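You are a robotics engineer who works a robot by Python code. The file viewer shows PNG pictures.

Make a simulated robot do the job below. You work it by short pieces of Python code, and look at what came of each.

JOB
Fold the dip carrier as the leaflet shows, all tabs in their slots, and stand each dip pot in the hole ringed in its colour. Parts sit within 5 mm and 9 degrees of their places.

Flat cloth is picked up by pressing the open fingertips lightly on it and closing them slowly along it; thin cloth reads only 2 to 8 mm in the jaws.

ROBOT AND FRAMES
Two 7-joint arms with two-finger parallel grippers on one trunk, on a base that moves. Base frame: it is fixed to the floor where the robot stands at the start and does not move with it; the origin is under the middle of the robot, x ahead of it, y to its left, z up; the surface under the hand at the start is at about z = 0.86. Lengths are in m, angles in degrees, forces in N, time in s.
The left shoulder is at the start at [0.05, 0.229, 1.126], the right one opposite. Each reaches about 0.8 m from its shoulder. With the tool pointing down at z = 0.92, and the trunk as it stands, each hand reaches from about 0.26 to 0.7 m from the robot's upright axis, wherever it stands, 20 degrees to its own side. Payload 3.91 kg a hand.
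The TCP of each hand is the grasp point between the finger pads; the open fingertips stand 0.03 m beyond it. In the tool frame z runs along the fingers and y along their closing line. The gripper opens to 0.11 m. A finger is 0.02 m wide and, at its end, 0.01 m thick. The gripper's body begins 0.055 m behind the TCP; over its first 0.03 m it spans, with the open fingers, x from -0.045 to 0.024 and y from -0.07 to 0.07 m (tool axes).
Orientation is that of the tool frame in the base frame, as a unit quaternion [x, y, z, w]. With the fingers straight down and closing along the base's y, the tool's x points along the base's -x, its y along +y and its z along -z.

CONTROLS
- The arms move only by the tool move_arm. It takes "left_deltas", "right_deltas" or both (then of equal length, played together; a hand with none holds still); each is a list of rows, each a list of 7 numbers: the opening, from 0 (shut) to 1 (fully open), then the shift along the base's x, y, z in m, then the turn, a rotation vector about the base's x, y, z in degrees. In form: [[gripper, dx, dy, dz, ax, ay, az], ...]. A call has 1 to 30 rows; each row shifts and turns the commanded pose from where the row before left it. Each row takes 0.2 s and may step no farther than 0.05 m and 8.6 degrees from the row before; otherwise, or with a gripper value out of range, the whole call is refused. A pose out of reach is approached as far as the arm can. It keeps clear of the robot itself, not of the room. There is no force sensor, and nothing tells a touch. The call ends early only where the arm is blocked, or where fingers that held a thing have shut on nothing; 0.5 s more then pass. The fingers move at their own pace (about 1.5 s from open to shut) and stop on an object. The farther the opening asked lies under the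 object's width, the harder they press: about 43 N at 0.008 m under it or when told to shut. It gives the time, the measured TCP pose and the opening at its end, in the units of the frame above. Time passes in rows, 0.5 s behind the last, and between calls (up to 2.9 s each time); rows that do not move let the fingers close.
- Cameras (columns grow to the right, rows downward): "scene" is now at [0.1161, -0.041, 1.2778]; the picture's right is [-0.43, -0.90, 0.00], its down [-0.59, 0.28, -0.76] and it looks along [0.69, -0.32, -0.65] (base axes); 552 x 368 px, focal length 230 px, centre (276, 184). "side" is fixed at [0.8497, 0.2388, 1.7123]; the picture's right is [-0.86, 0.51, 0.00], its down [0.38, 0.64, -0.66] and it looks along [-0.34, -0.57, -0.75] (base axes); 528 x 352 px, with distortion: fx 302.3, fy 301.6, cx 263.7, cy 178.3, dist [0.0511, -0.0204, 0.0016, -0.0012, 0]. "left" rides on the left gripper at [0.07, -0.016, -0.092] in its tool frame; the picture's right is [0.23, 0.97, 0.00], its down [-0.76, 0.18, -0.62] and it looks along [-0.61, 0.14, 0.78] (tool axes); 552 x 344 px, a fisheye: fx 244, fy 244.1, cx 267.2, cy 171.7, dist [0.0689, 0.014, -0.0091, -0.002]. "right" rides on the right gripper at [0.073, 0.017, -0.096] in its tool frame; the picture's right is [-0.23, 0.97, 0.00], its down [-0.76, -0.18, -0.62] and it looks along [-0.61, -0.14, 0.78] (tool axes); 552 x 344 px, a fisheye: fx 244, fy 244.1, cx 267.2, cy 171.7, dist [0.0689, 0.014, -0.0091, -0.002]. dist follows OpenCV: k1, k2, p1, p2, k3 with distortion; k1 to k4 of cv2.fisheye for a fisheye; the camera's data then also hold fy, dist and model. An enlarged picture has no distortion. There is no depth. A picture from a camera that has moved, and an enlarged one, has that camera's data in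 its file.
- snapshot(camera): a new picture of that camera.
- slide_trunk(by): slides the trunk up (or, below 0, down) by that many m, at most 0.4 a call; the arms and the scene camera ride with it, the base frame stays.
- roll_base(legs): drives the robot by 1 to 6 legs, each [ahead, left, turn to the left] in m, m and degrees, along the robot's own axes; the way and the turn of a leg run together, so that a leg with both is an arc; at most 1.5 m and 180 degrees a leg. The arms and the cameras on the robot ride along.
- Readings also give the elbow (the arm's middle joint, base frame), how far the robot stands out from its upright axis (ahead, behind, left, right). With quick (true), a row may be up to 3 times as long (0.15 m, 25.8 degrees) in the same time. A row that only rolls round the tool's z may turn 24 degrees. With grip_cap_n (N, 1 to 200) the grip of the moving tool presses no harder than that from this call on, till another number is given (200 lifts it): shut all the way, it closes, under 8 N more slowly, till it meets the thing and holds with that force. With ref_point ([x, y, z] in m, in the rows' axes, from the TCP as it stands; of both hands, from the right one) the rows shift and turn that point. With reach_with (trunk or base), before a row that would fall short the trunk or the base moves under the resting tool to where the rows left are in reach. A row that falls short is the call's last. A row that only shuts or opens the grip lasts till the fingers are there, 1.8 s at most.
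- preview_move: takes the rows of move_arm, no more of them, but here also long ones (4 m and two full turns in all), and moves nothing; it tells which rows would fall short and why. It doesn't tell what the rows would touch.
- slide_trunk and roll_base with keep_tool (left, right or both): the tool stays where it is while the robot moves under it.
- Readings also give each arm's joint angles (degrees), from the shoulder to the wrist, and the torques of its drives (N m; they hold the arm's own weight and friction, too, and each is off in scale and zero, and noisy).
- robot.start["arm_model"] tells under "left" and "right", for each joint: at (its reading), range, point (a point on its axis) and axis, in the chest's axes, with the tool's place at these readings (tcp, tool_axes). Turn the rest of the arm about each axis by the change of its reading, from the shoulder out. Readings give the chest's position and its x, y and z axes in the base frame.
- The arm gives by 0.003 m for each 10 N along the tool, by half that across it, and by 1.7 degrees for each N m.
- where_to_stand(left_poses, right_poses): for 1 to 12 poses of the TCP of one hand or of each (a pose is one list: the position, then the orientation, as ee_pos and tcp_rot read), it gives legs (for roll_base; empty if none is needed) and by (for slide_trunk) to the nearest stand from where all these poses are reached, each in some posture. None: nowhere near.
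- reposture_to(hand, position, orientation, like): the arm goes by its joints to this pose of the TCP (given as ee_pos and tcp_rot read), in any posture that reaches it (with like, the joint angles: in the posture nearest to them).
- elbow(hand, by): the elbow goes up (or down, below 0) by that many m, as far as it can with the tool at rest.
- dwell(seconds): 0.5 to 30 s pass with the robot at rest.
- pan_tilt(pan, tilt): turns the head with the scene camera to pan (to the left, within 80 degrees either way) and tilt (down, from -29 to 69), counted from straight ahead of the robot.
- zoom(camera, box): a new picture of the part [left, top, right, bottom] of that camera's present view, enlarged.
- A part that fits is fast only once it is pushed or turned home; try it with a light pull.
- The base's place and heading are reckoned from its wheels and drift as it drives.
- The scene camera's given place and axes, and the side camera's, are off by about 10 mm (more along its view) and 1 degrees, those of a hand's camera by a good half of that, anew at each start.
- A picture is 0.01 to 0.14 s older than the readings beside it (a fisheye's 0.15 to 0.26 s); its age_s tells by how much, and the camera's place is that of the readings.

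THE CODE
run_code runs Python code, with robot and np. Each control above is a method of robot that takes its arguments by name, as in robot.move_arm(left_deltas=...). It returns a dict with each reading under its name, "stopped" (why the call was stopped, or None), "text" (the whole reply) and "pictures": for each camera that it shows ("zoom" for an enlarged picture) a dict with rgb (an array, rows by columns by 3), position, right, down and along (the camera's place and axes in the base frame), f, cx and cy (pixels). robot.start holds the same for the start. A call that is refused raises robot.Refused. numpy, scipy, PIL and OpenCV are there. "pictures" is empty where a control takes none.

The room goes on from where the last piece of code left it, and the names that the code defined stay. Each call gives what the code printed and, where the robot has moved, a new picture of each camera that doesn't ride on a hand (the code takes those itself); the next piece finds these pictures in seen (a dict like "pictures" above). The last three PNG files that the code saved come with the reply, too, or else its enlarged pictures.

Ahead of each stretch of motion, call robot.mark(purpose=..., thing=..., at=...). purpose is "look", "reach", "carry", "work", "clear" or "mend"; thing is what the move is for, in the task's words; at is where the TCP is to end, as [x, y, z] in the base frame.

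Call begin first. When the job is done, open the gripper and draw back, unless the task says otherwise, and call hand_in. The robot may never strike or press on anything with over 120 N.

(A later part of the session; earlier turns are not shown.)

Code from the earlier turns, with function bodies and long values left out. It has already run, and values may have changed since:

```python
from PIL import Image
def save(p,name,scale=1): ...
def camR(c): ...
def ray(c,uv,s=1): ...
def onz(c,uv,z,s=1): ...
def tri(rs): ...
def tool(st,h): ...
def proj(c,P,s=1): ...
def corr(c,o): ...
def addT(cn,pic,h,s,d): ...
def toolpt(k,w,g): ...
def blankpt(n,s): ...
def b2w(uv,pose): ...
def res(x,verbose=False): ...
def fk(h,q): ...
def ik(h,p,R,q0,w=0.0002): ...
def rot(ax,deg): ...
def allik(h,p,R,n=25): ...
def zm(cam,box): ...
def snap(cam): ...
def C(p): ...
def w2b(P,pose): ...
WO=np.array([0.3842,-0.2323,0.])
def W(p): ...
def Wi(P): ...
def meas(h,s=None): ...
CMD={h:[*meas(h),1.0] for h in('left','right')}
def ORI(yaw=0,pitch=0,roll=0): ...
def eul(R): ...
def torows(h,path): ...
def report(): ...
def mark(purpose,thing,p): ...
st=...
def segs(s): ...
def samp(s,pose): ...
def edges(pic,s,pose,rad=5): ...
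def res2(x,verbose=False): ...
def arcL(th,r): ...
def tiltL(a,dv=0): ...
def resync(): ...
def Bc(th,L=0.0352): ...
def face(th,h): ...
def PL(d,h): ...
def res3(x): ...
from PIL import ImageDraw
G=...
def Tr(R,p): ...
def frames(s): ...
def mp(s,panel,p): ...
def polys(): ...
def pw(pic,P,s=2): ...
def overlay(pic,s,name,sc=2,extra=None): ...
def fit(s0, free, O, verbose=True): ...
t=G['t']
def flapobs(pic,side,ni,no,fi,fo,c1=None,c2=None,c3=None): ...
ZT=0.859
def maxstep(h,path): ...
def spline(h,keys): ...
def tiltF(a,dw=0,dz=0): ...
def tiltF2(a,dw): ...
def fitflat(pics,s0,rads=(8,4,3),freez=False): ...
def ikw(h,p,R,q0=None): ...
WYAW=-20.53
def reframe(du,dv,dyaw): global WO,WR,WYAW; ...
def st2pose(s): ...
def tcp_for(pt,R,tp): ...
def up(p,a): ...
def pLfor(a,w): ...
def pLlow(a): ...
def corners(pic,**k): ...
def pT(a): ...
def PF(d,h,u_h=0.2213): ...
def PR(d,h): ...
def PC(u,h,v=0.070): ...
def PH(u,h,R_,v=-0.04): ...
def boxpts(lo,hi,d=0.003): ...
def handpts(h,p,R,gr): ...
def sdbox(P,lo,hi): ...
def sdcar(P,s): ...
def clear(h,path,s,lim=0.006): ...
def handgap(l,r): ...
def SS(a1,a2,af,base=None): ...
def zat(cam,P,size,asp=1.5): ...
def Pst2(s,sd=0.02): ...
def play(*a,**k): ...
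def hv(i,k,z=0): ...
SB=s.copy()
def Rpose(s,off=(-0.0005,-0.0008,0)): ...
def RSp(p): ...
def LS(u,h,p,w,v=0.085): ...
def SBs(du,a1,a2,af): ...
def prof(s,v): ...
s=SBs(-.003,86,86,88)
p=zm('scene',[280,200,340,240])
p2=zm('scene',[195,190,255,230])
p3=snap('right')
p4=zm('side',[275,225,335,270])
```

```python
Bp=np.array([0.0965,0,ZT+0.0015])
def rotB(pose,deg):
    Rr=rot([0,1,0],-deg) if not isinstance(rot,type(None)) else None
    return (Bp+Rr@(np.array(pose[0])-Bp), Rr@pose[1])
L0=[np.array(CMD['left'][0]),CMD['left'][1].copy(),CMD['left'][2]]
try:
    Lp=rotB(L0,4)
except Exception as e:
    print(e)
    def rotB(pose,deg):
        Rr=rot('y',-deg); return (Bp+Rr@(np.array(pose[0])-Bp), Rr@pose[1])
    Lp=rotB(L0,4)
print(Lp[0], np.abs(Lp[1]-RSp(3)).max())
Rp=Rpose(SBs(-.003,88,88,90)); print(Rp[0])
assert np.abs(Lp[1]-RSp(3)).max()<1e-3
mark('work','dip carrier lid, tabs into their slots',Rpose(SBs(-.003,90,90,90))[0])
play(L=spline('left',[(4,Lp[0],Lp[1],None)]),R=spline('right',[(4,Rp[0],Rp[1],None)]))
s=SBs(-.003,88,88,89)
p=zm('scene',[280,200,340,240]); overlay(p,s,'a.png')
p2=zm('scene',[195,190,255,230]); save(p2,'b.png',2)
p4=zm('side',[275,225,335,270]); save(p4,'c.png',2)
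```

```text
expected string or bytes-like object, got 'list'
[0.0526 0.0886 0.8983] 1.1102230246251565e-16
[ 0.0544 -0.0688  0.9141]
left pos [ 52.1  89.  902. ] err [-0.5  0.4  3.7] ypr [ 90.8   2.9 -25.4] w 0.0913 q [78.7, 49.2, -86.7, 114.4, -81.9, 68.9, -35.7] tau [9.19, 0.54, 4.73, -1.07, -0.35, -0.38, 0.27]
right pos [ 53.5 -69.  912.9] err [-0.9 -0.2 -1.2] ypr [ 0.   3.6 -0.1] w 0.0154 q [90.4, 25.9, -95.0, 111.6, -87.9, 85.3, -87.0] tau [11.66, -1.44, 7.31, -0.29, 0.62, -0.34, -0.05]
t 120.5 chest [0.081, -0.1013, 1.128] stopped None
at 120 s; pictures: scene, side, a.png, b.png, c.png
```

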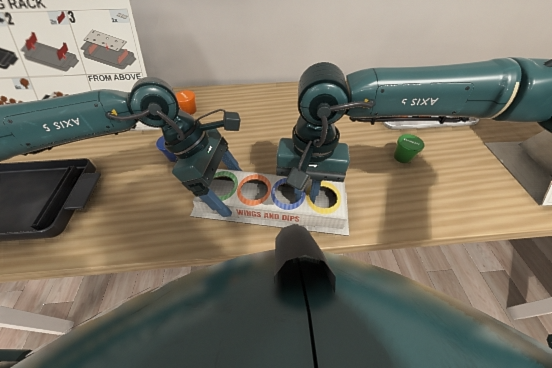

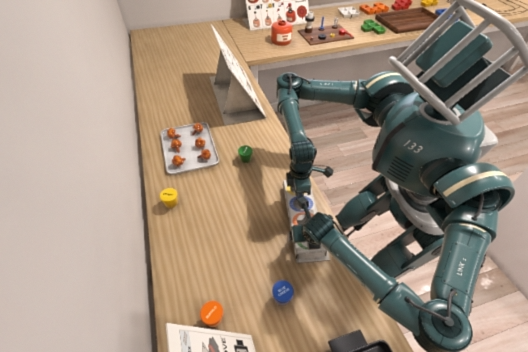

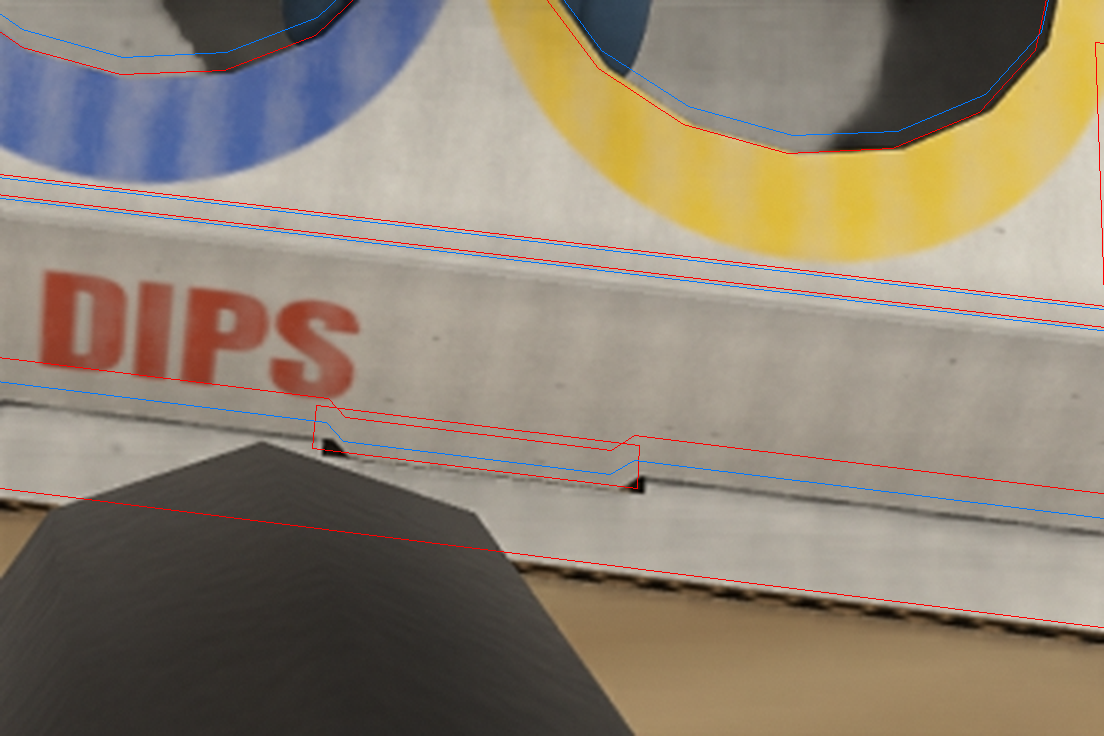

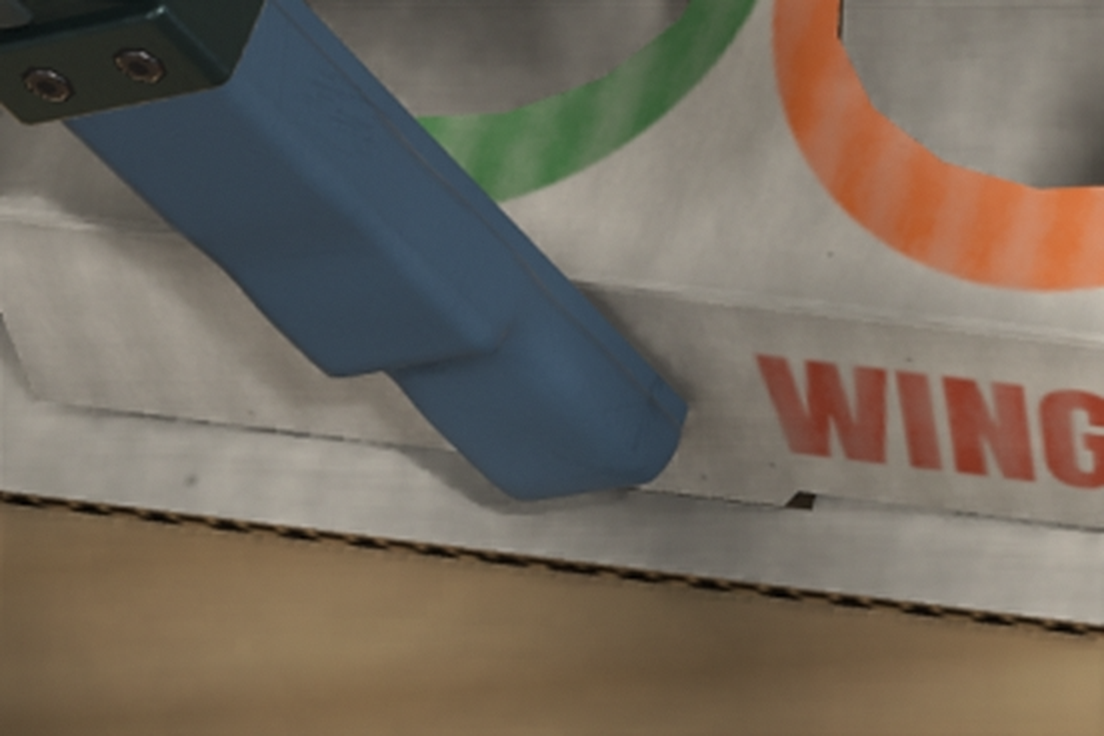

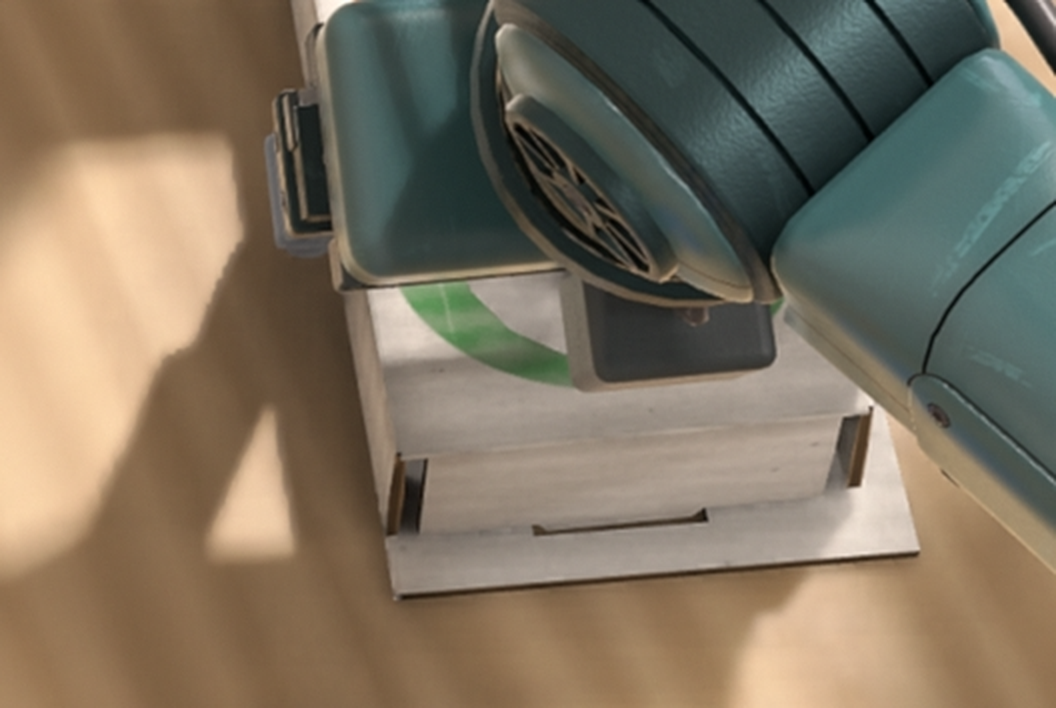

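```python
play(L=spline('left',[(1,None,None,0.0868/0.11)]))
p=zm('scene',[280,200,340,240]); save(p,'a.png',2)
p2=zm('scene',[195,190,255,230]); save(p2,'b.png',2)
p4=zm('side',[275,225,335,270]); save(p4,'c.png',2)
```

```text
left pos [ 52.2  89.1 902. ] err [-0.5  0.5  3.7] ypr [ 90.9   2.8 -25.4] w 0.0909 q [78.6, 49.3, -86.6, 114.4, -81.8, 68.8, -35.7] tau [9.36, 0.28, 4.96, -0.95, -0.13, -0.31, 0.28]
right pos [ 53.7 -68.9 913.2] err [-0.7 -0.1 -0.9] ypr [ 0.   3.5 -0.1] w 0.0154 q [90.4, 25.8, -94.9, 111.6, -87.8, 85.4, -87.1] tau [11.43, -1.31, 7.33, -0.06, 0.59, -0.52, -0.01]
t 121.0 chest [0.0811, -0.1014, 1.128] stopped None
at 121 s; pictures: scene, side, a.png, b.png, c.png
```

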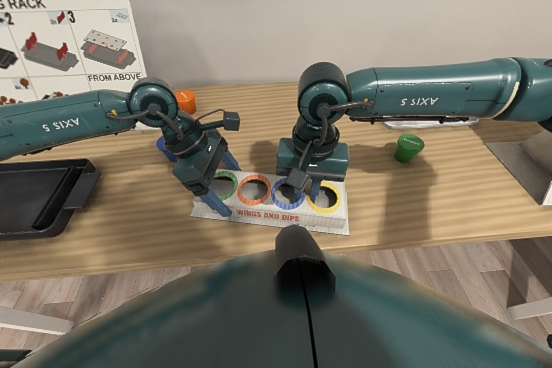

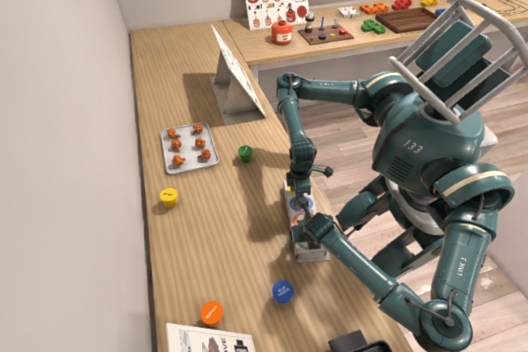

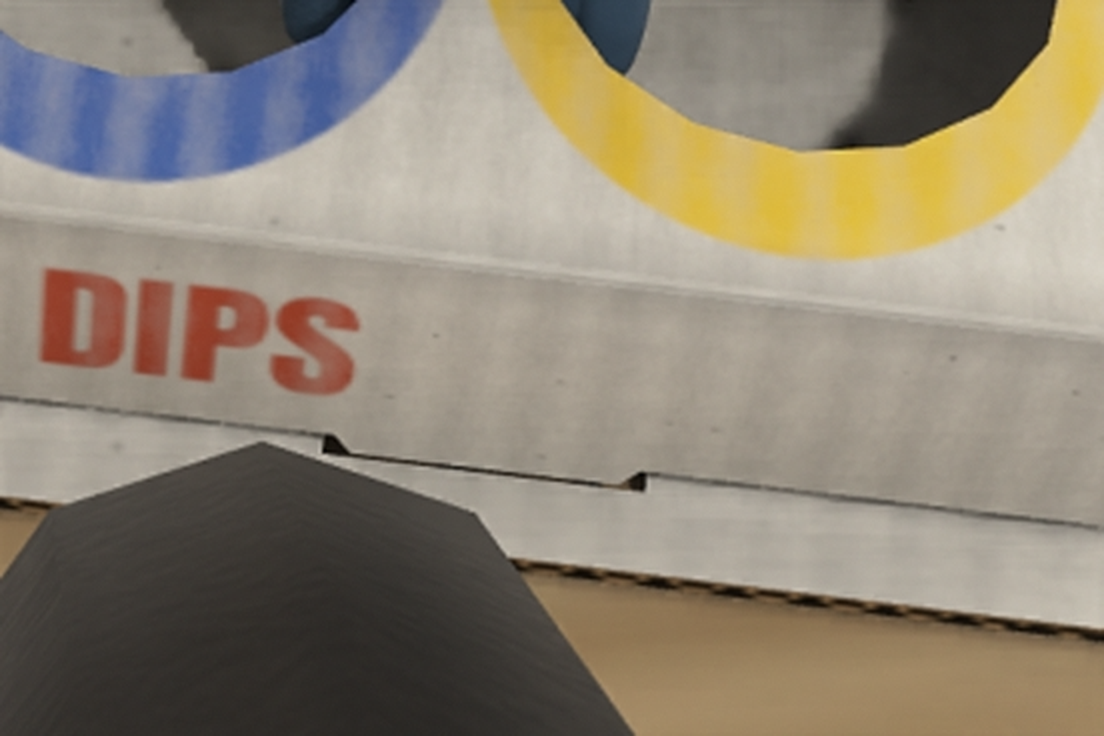

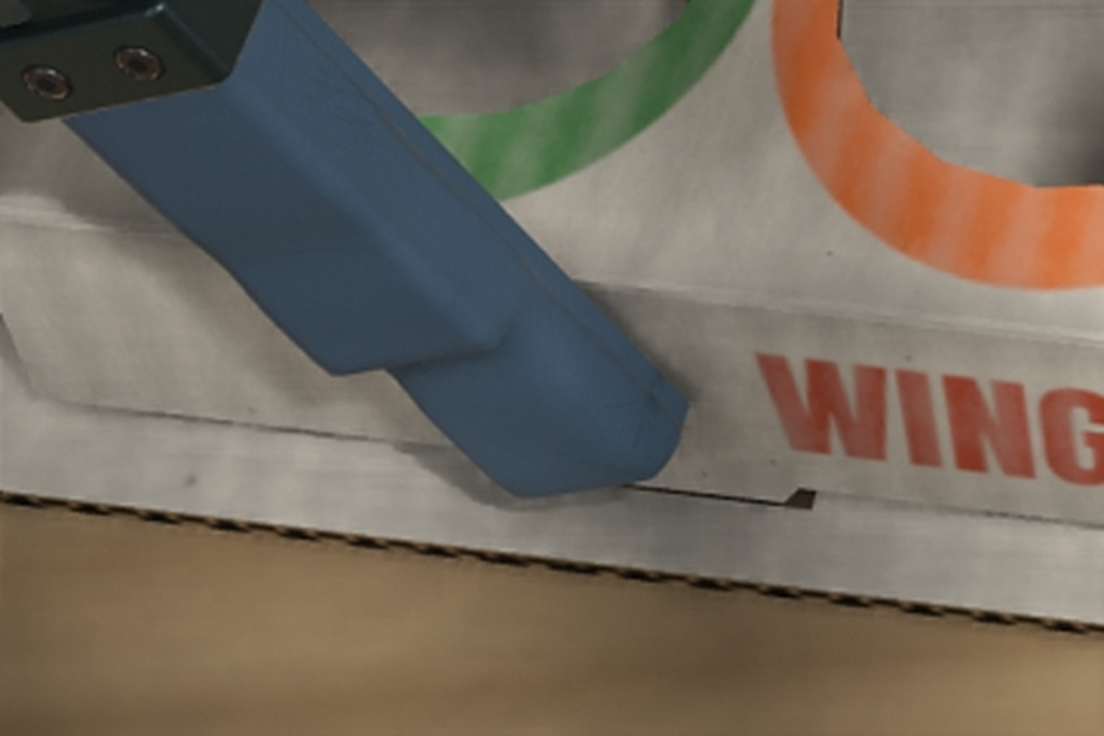

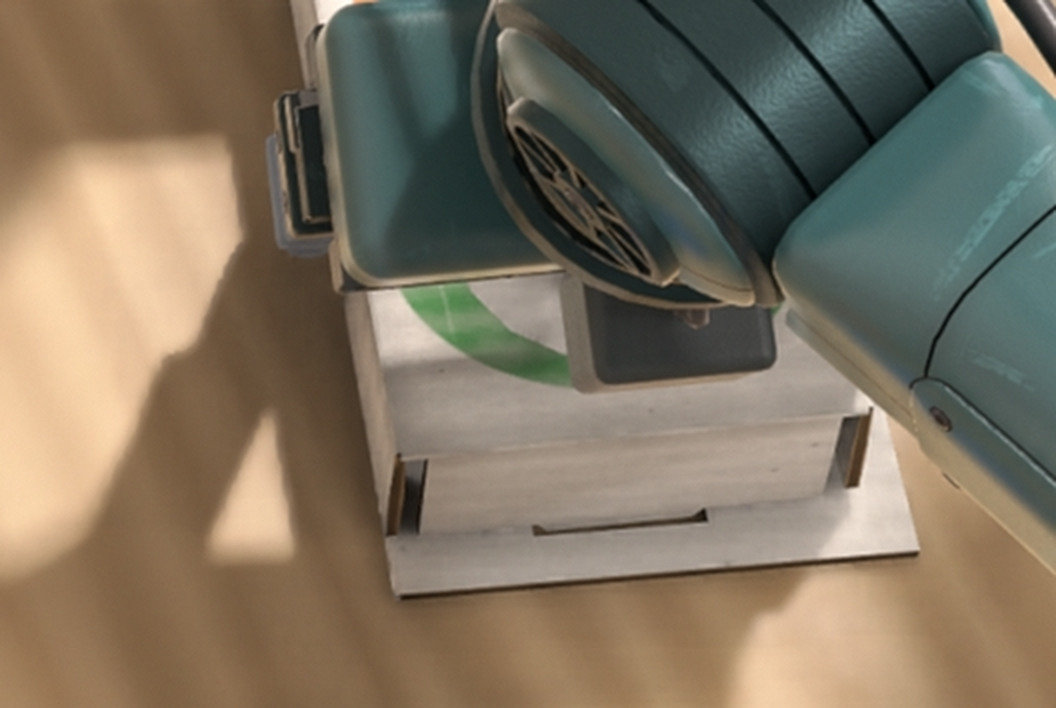

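```python
Lp=rotB(L0,7)
Rp=Rpose(SBs(-.003,90,90,90))
play(L=spline('left',[(1,None,None,0.083/0.11),(4,Lp[0]+[0,0,-0.0015],Lp[1],None)]),R=spline('right',[(1,None,None,None),(4,Rp[0]+[0,0,-0.004],Rp[1],None)]))
p=zm('scene',[280,200,340,240]); save(p,'a.png',2)
p2=zm('scene',[195,190,255,230]); save(p2,'b.png',2)
p4=zm('side',[275,225,335,270]); save(p4,'c.png',2)
```

```text
left pos [ 50.8  88.5 900.9] err [ 0.1 -0.1  6.4] ypr [ 89.7   0.4 -25.1] w 0.0903 q [78.3, 50.2, -86.9, 116.4, -84.9, 67.1, -34.9] tau [7.86, 0.15, 3.58, -1.02, -0.38, -0.19, 0.18]
right pos [ 51.  -69.5 911.2] err [-0.9 -0.7  4.1] ypr [0.3 0.4 0.3] w 0.0154 q [90.6, 26.0, -95.7, 114.0, -91.3, 84.5, -84.6] tau [8.42, -2.19, 4.54, 0.58, 0.13, -1.08, 0.03]
t 122.3 chest [0.0804, -0.1017, 1.1269] stopped None
at 122 s; pictures: scene, side, a.png, b.png, c.png
```

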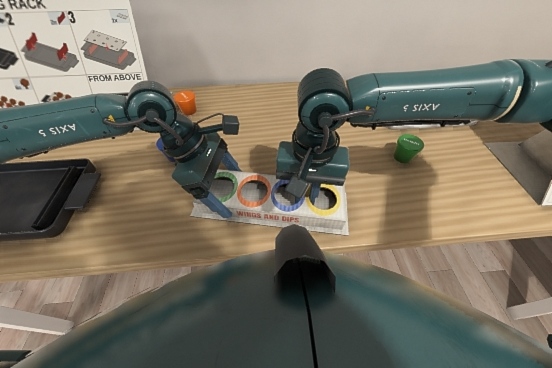

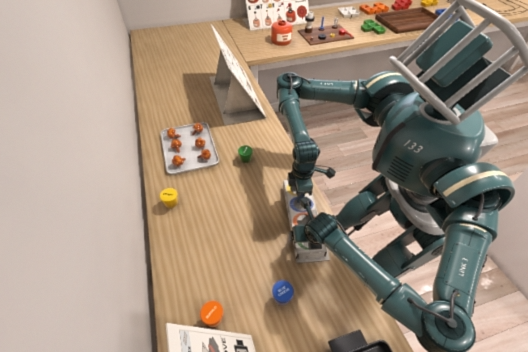

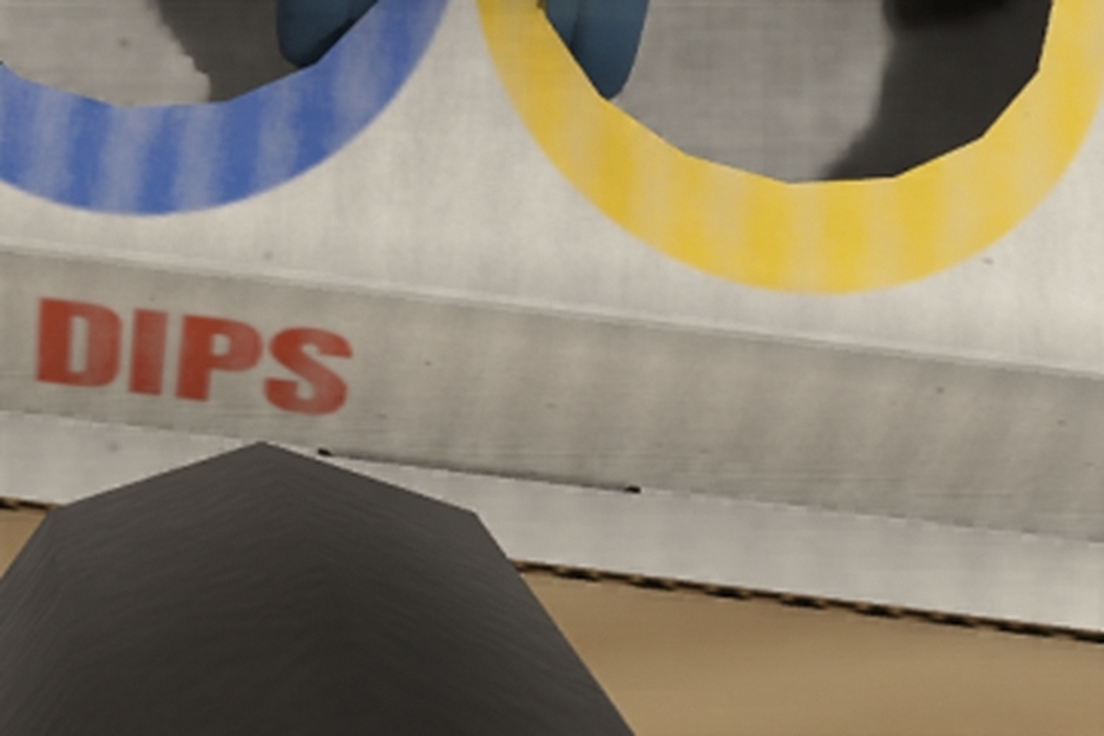

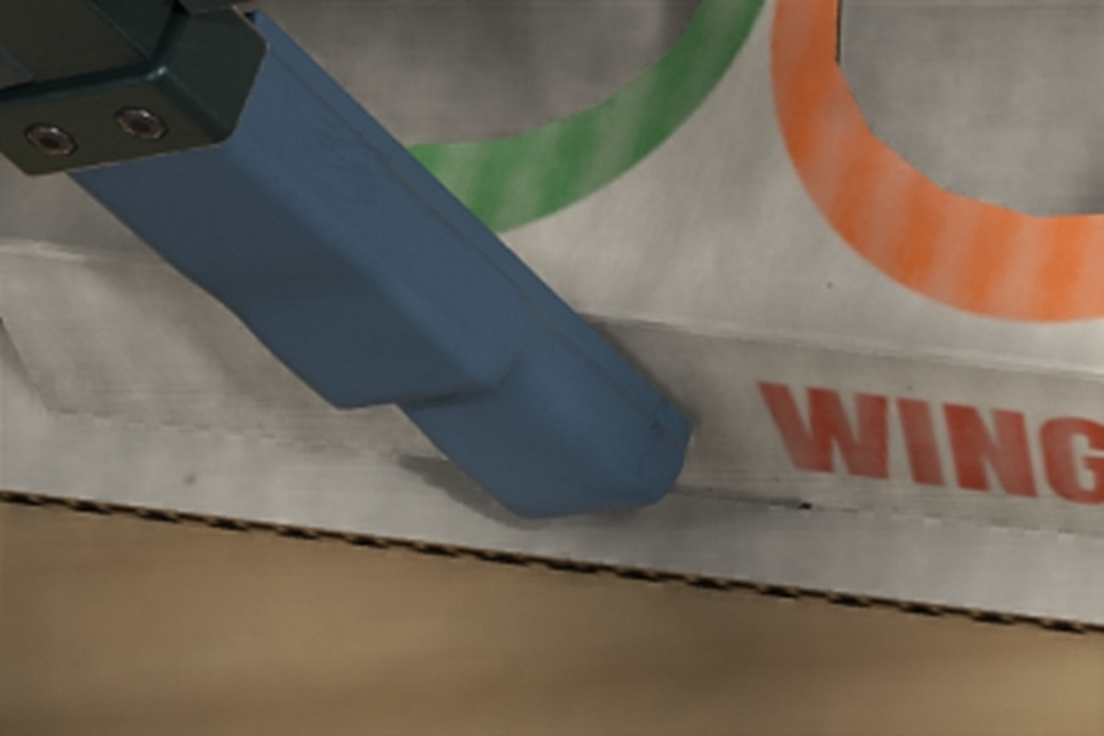

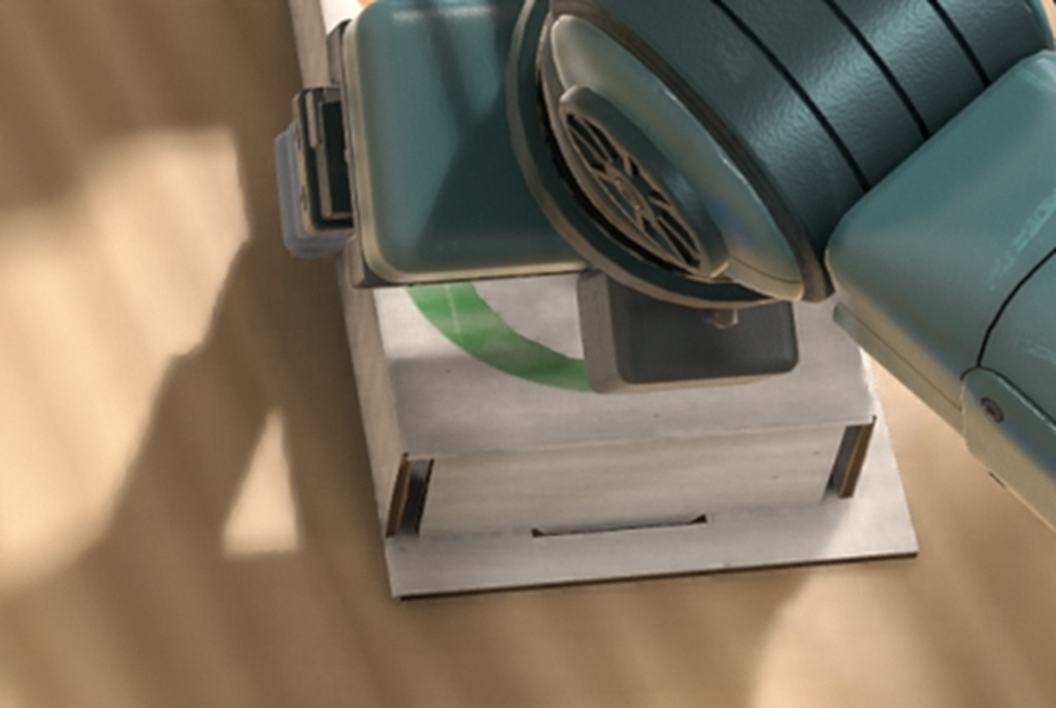

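```python
s=SBs(-.003,90,90,90)
def bright(pic,name,gam=0.5,sc=2):
    a=(pic['rgb']/255.)**gam; im=Image.fromarray((a*255).astype(np.uint8)); im.resize((im.width*sc,im.height*sc),Image.LANCZOS).save(name)
p=zat('right',[0.052,-0.144,ZT],80); bright(p,'a.png')
p2=snap('left'); save(p2,'b.png',2)
p3=zm('scene',[305,180,365,235]); bright(p3,'c.png',0.6)
```

```text
at 122 s; pictures: a.png, b.png, c.png
```

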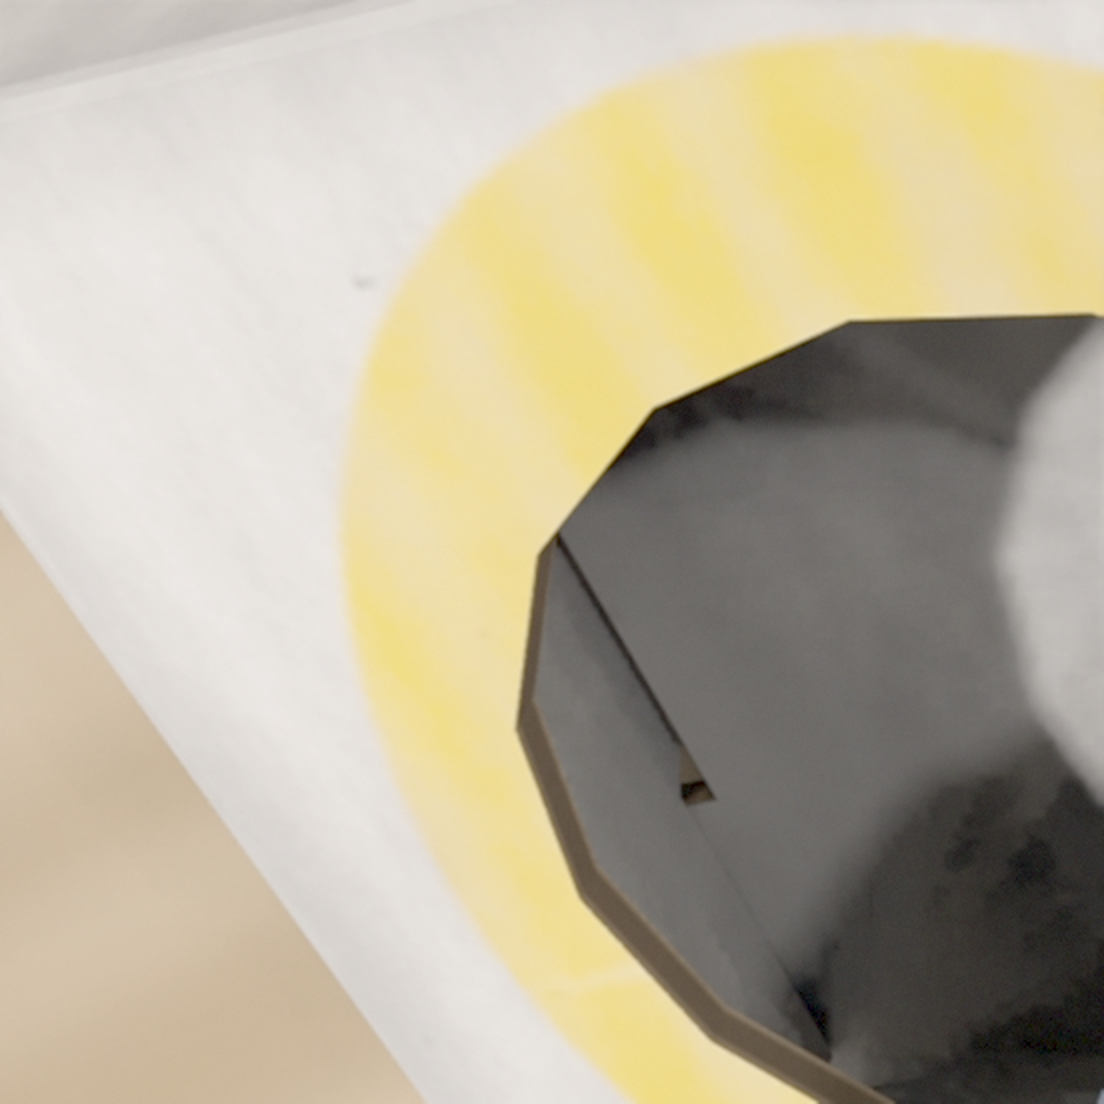

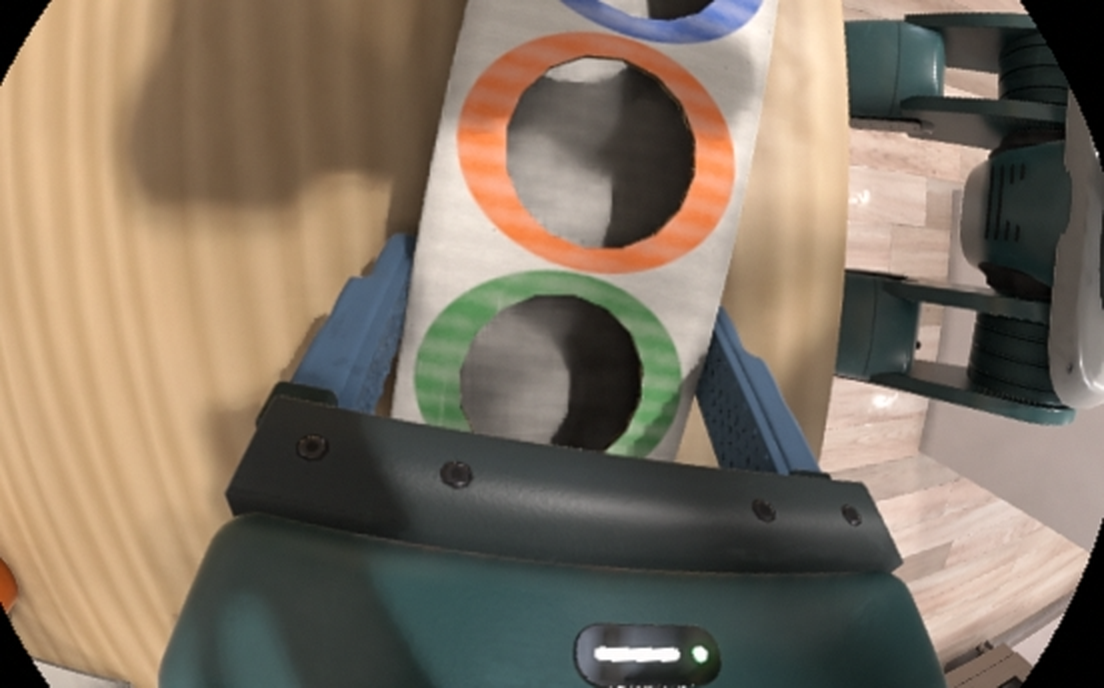

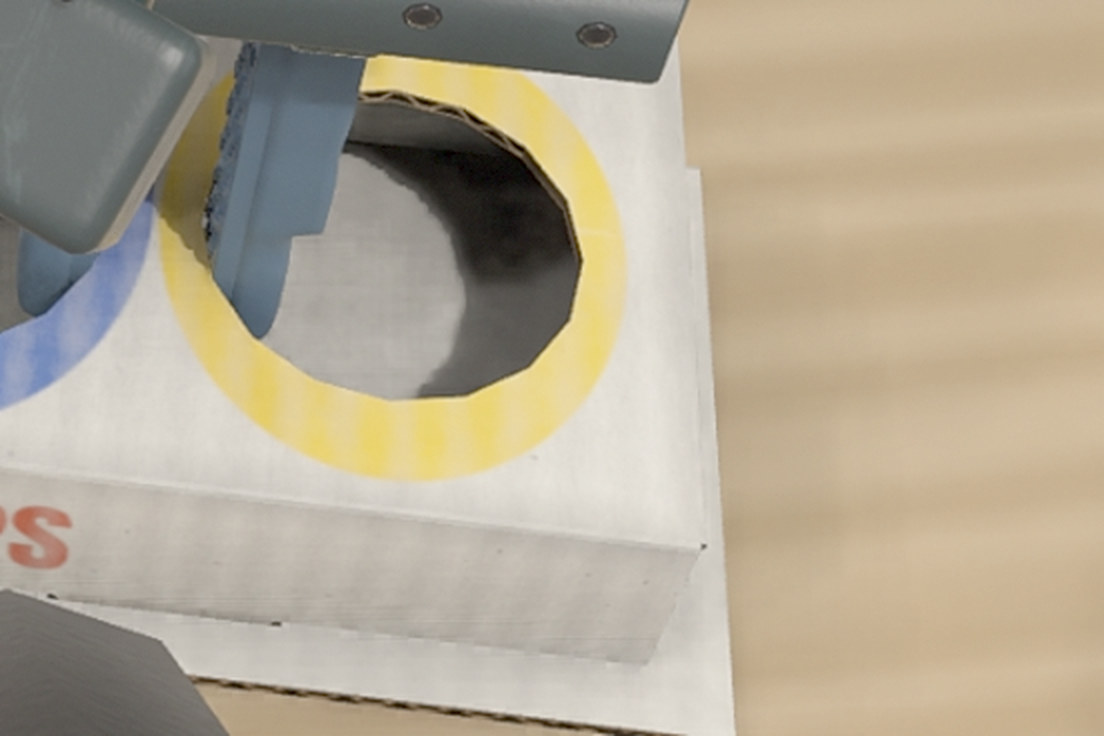

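```python
Lm=meas('left'); Rm=meas('right')
print(Lm[0],Rm[0], Wi(np.array(st['chest_pos'])) if 'chest_pos' in st else [k for k in st])
Lz=np.array(CMD['left'][0]); Rz=np.array(CMD['right'][0])
Lhome=Lz.copy(); Rhome=Rz.copy()
Lz[2]=Lm[0][2]+0.004; Rz[2]=Rm[0][2]+0.004
pb=zm('scene',[180,140,360,260])
mark('work','dip carrier, light pull to check the tabs',Rz)
play(L=spline('left',[(4,Lz,None,None)]),R=spline('right',[(4,Rz,None,None)]))
p=zm('scene',[280,200,340,240]); save(p,'a.png',2)
p2=zm('scene',[195,190,255,230]); save(p2,'b.png',2)
p4=zm('side',[275,225,335,270]); save(p4,'c.png',2)
```

```text
[0.0508 0.0885 0.9009] [ 0.051  -0.0695  0.9112] ['stopped', 'text', 'time', 'left_ee_pos', 'left_tcp_rot', 'left_grip_width', 'left_joint angles', 'left_joint torques', 'left_elbow', 'right_ee_pos', 'right_tcp_rot', 'right_grip_width', 'right_joint angles', 'right_joint torques', 'right_elbow', "left joints allow a turn about the tool's z of", "right joints allow a turn about the tool's z of", 'trunk travel left (down, up)', 'robot x, y, heading', 'stands out', 'chest position', 'chest axes', 'head pan, tilt', 'pictures']
left pos [ 51.5  90.5 905.4] err [0.8 1.9 0.5] ypr [ 89.5   0.2 -25. ] w 0.0903 q [80.2, 50.5, -87.9, 117.0, -84.2, 66.8, -34.6] tau [11.36, -0.15, 7.28, -0.18, 0.34, -0.93, 0.44]
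right pos [ 50.4 -67.8 915.7] err [-1.5  1.   0.5] ypr [ 0.1 -0.   0.5] w 0.0154 q [91.2, 26.0, -95.3, 114.5, -91.0, 84.8, -84.1] tau [10.44, -0.68, 6.67, 0.28, 0.37, -0.41, -0.06]
t 123.3 chest [0.0824, -0.1019, 1.1261] stopped None
at 123 s; pictures: scene, side, a.png, b.png, c.png
```

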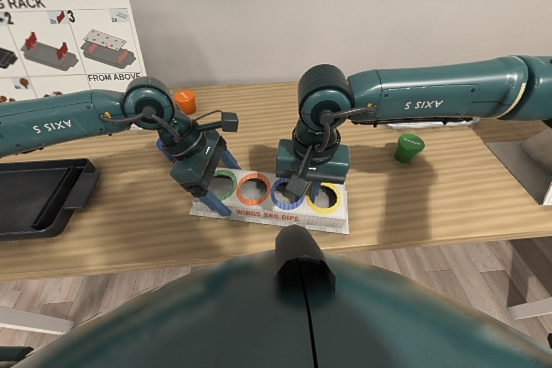

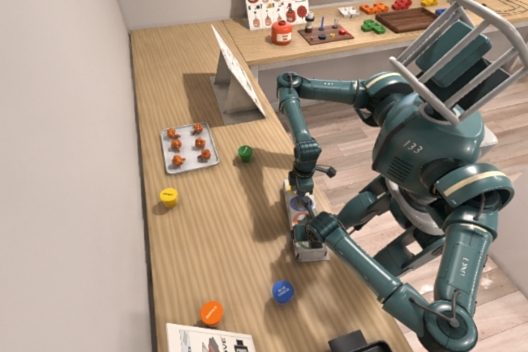

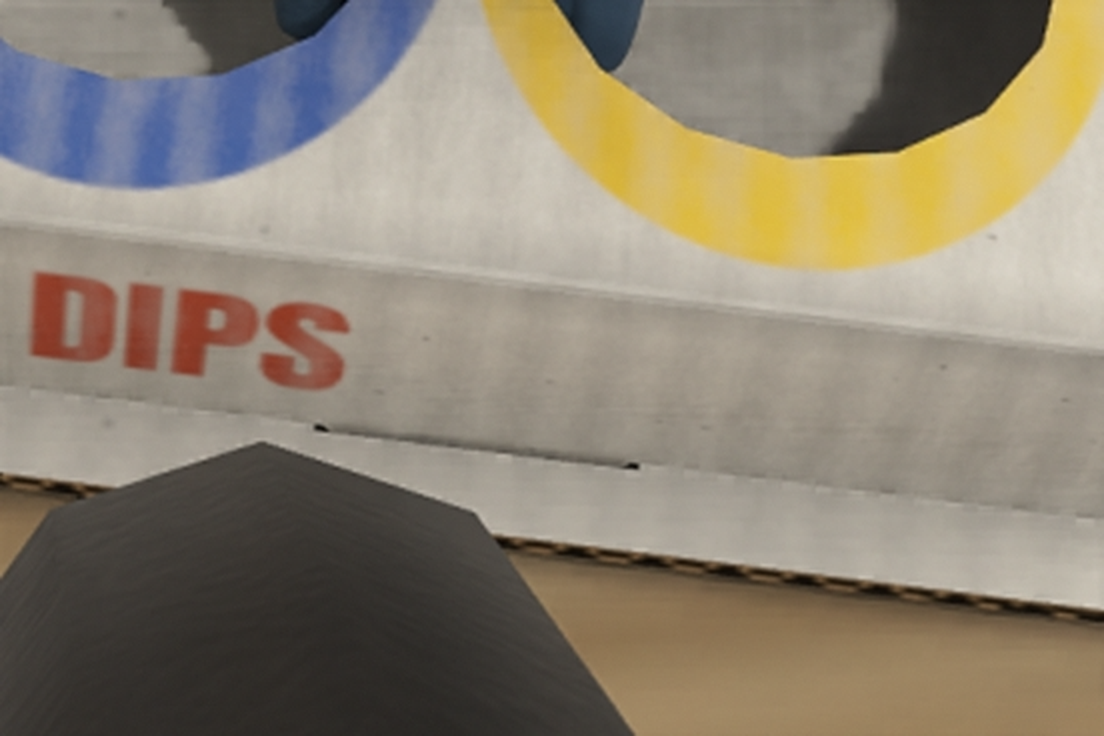

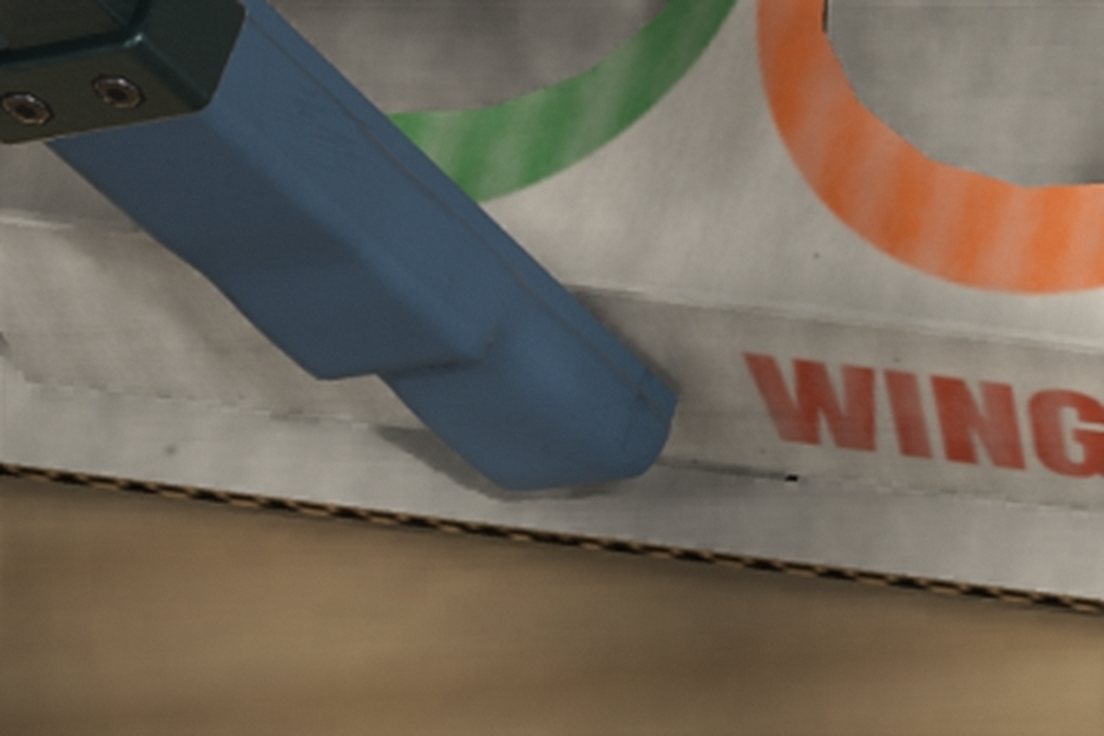

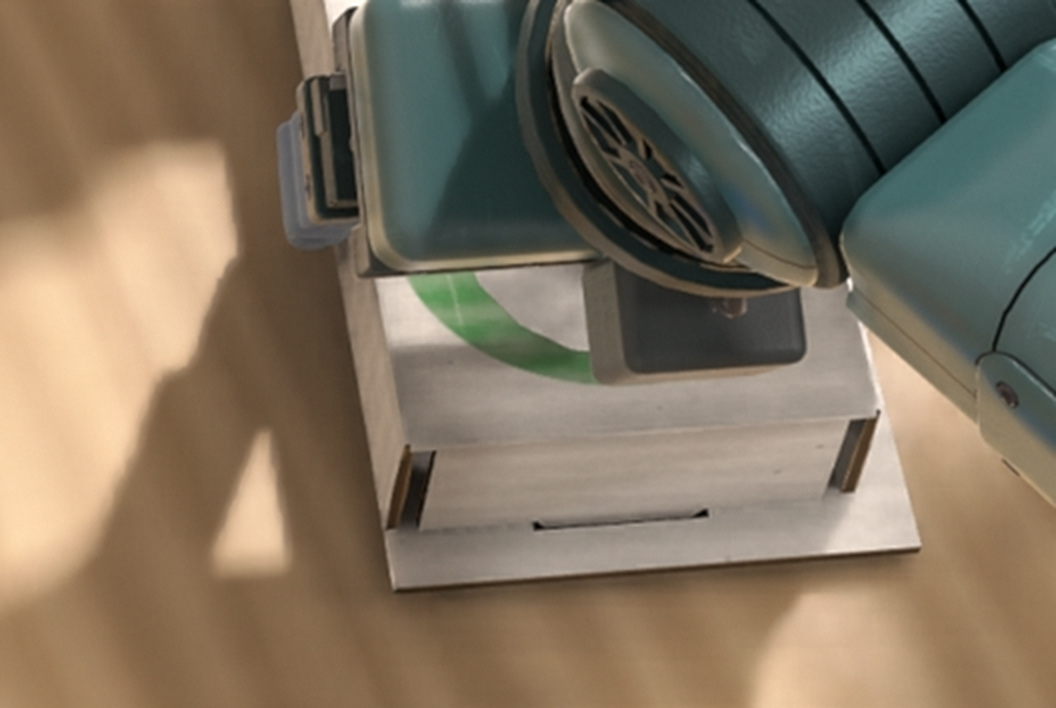

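```python
print('chest',Wi(np.array(st['chest position'])),WYAW,WO)
POT={'green':(0.487,-0.550),'yellow':(0.804,-0.478),'blue':(0.645,-0.010),'orange':(0.830,-0.056)}
PW={k:Wi(np.array([*v,ZT+0.045])) for k,v in POT.items()}
print(PW)
ZS={}
ims=[]
for k,uv in {'green':(246,154),'yellow':(169,197),'blue':(282,292),'orange':(211,313)}.items():
    ZS[k]=zm('side',[uv[0]-22,uv[1]-22,uv[0]+22,uv[1]+22]); print(ZS[k]['rgb'].shape)
    ims.append(ZS[k]['rgb'])
Image.fromarray(np.vstack([np.hstack(ims[:2]),np.hstack(ims[2:])])).save('a.png')
ZC={}
ZC['green']=zm('scene',[385,125,435,170]); save(ZC['green'],'b.png',2)
```

```text
chest [-0.317  -0.0696  1.1261] -25.082285936252482 [ 0.399  -0.1733  0.    ]
{'green': array([ 0.2394, -0.3039,  0.904 ]), 'yellow': array([ 0.496 , -0.1043,  0.904 ]), 'blue': array([0.1536, 0.2522, 0.904 ]), 'orange': array([0.3407, 0.2889, 0.904 ])}
(354, 528, 3)
(354, 528, 3)
(354, 528, 3)
(354, 528, 3)
at 123 s; pictures: a.png, b.png
```

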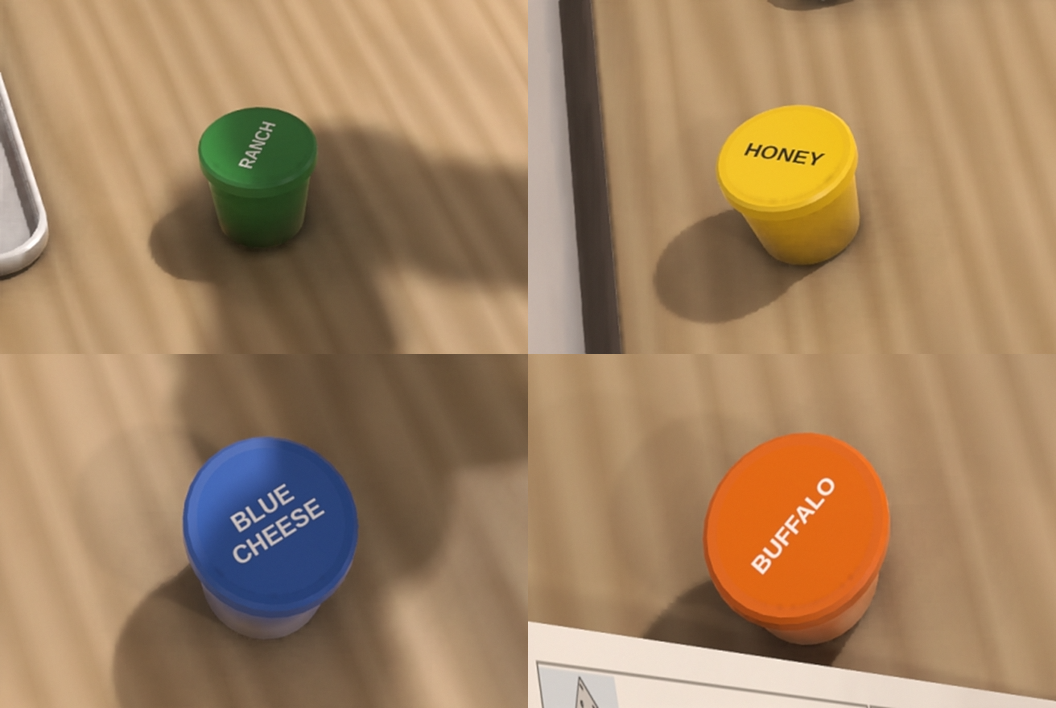

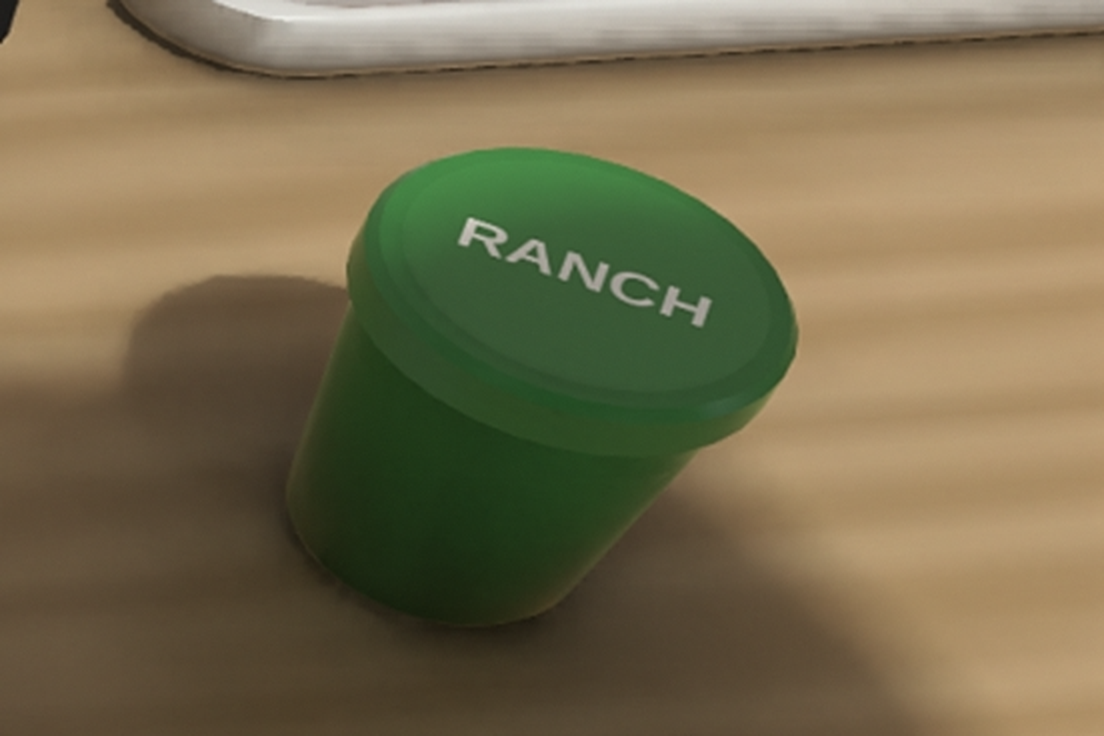

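```python
import cv2
from scipy.optimize import least_squares
from scipy.spatial import ConvexHull
def potmask(rgb,k):
    f=cv2.GaussianBlur(rgb,(0,0),0.8); hsv=cv2.cvtColor(f,cv2.COLOR_RGB2HSV).astype(float); h,s_,v=hsv[...,0]*2,hsv[...,1]/255,hsv[...,2]/255
    r,g_,b=[f[...,i].astype(float) for i in range(3)]
    if k=='green': m=(g_>r*1.12)&(g_>b*1.25)
    if k=='blue': m=(b>r*1.0)&(b>g_*1.12)
    if k=='yellow': m=(s_>0.62)&(h>36)&(h<65)
    if k=='orange': m=(s_>0.58)&(h<28)&(h>8)&(v>0.4)
    m=cv2.morphologyEx(m.astype(np.uint8),cv2.MORPH_OPEN,np.ones((3,3)))
    cs,_=cv2.findContours(m,cv2.RETR_EXTERNAL,cv2.CHAIN_APPROX_NONE); c=max(cs,key=cv2.contourArea)[:,0].astype(float)+0.5
    return c[::max(1,len(c)//150)]
TH=np.linspace(0,2*np.pi,48,endpoint=False)
def ring(c,r,z): return np.c_[c[0]+r*np.cos(TH),c[1]+r*np.sin(TH),np.full(len(TH),z)]
def pothulls(pic,c,d,z0=None):
    z0=ZT if z0 is None else z0
    H,Rl,hl,Rt,Rb=d
    A=pw(pic,np.r_[ring(c,Rl-0.0012,z0+H),ring(c,Rl,z0+H-0.0012),ring(c,Rl,z0+H-hl)],1); B=pw(pic,np.r_[ring(c,Rt,z0+H-hl),ring(c,Rb,z0)],1)
    return [ConvexHull(A),ConvexHull(B)]
def potres(pic,pts,c,d,z0=None):
    return np.min([(pts@h.equations[:,:2].T+h.equations[:,2]).max(1) for h in pothulls(pic,c,d,z0)],axis=0)+0.5
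def potdraw(pic,c,d,pts=None,z0=None):
    im=Image.fromarray(pic['rgb']); dr=ImageDraw.Draw(im)
    for h in pothulls(pic,c,d,z0):
        P=h.points[h.vertices]; dr.line([tuple(q) for q in np.r_[P,P[:1]]],fill=(255,0,255))
    if pts is not None:
        for q in pts: dr.point(tuple(q),fill=(0,255,255))
    return np.array(im)
OB=[(k,ZS[k],potmask(ZS[k]['rgb'],k)) for k in ZS]+[('green',ZC['green'],potmask(ZC['green']['rgb'],'green'))]
def res(x):
    return np.concatenate([potres(pic,pts,x[5+2*i:7+2*i],x[:5]) for i,(k,pic,pts) in enumerate(OB)])
x0=np.r_[0.05,0.029,0.007,0.026,0.022,np.concatenate([PW[k][:2] for k,_,_ in OB])]
r=least_squares(res,x0,x_scale=0.001,loss='soft_l1',diff_step=None)
print((r.x[:5]*1000).round(1),np.abs(r.fun).mean())
for i,(k,pic,pts) in enumerate(OB): print(k,pic['cam'],(r.x[5+2*i:7+2*i]*1000).round(1))
ims=[potdraw(pic,r.x[5+2*i:7+2*i],r.x[:5],pts) for i,(k,pic,pts) in enumerate(OB)]
Image.fromarray(np.vstack([np.hstack(ims[:2]),np.hstack(ims[2:4])])).save('a.png'); Image.fromarray(ims[4]).save('b.png')
PD=r.x[:5].copy(); PC={k:r.x[5+2*i:7+2*i].copy() for i,(k,_,_) in enumerate(OB[:4])}
```

```text
[51.2 28.4  7.  27.3 16.8] 1.3737674448743047
green side [ 226. -296.]
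yellow side [ 491.8 -100.7]
blue side [151.9 253.1]
orange side [337.2 290.9]
green scene [ 224.2 -297.1]
at 123 s; pictures: a.png, b.png
```

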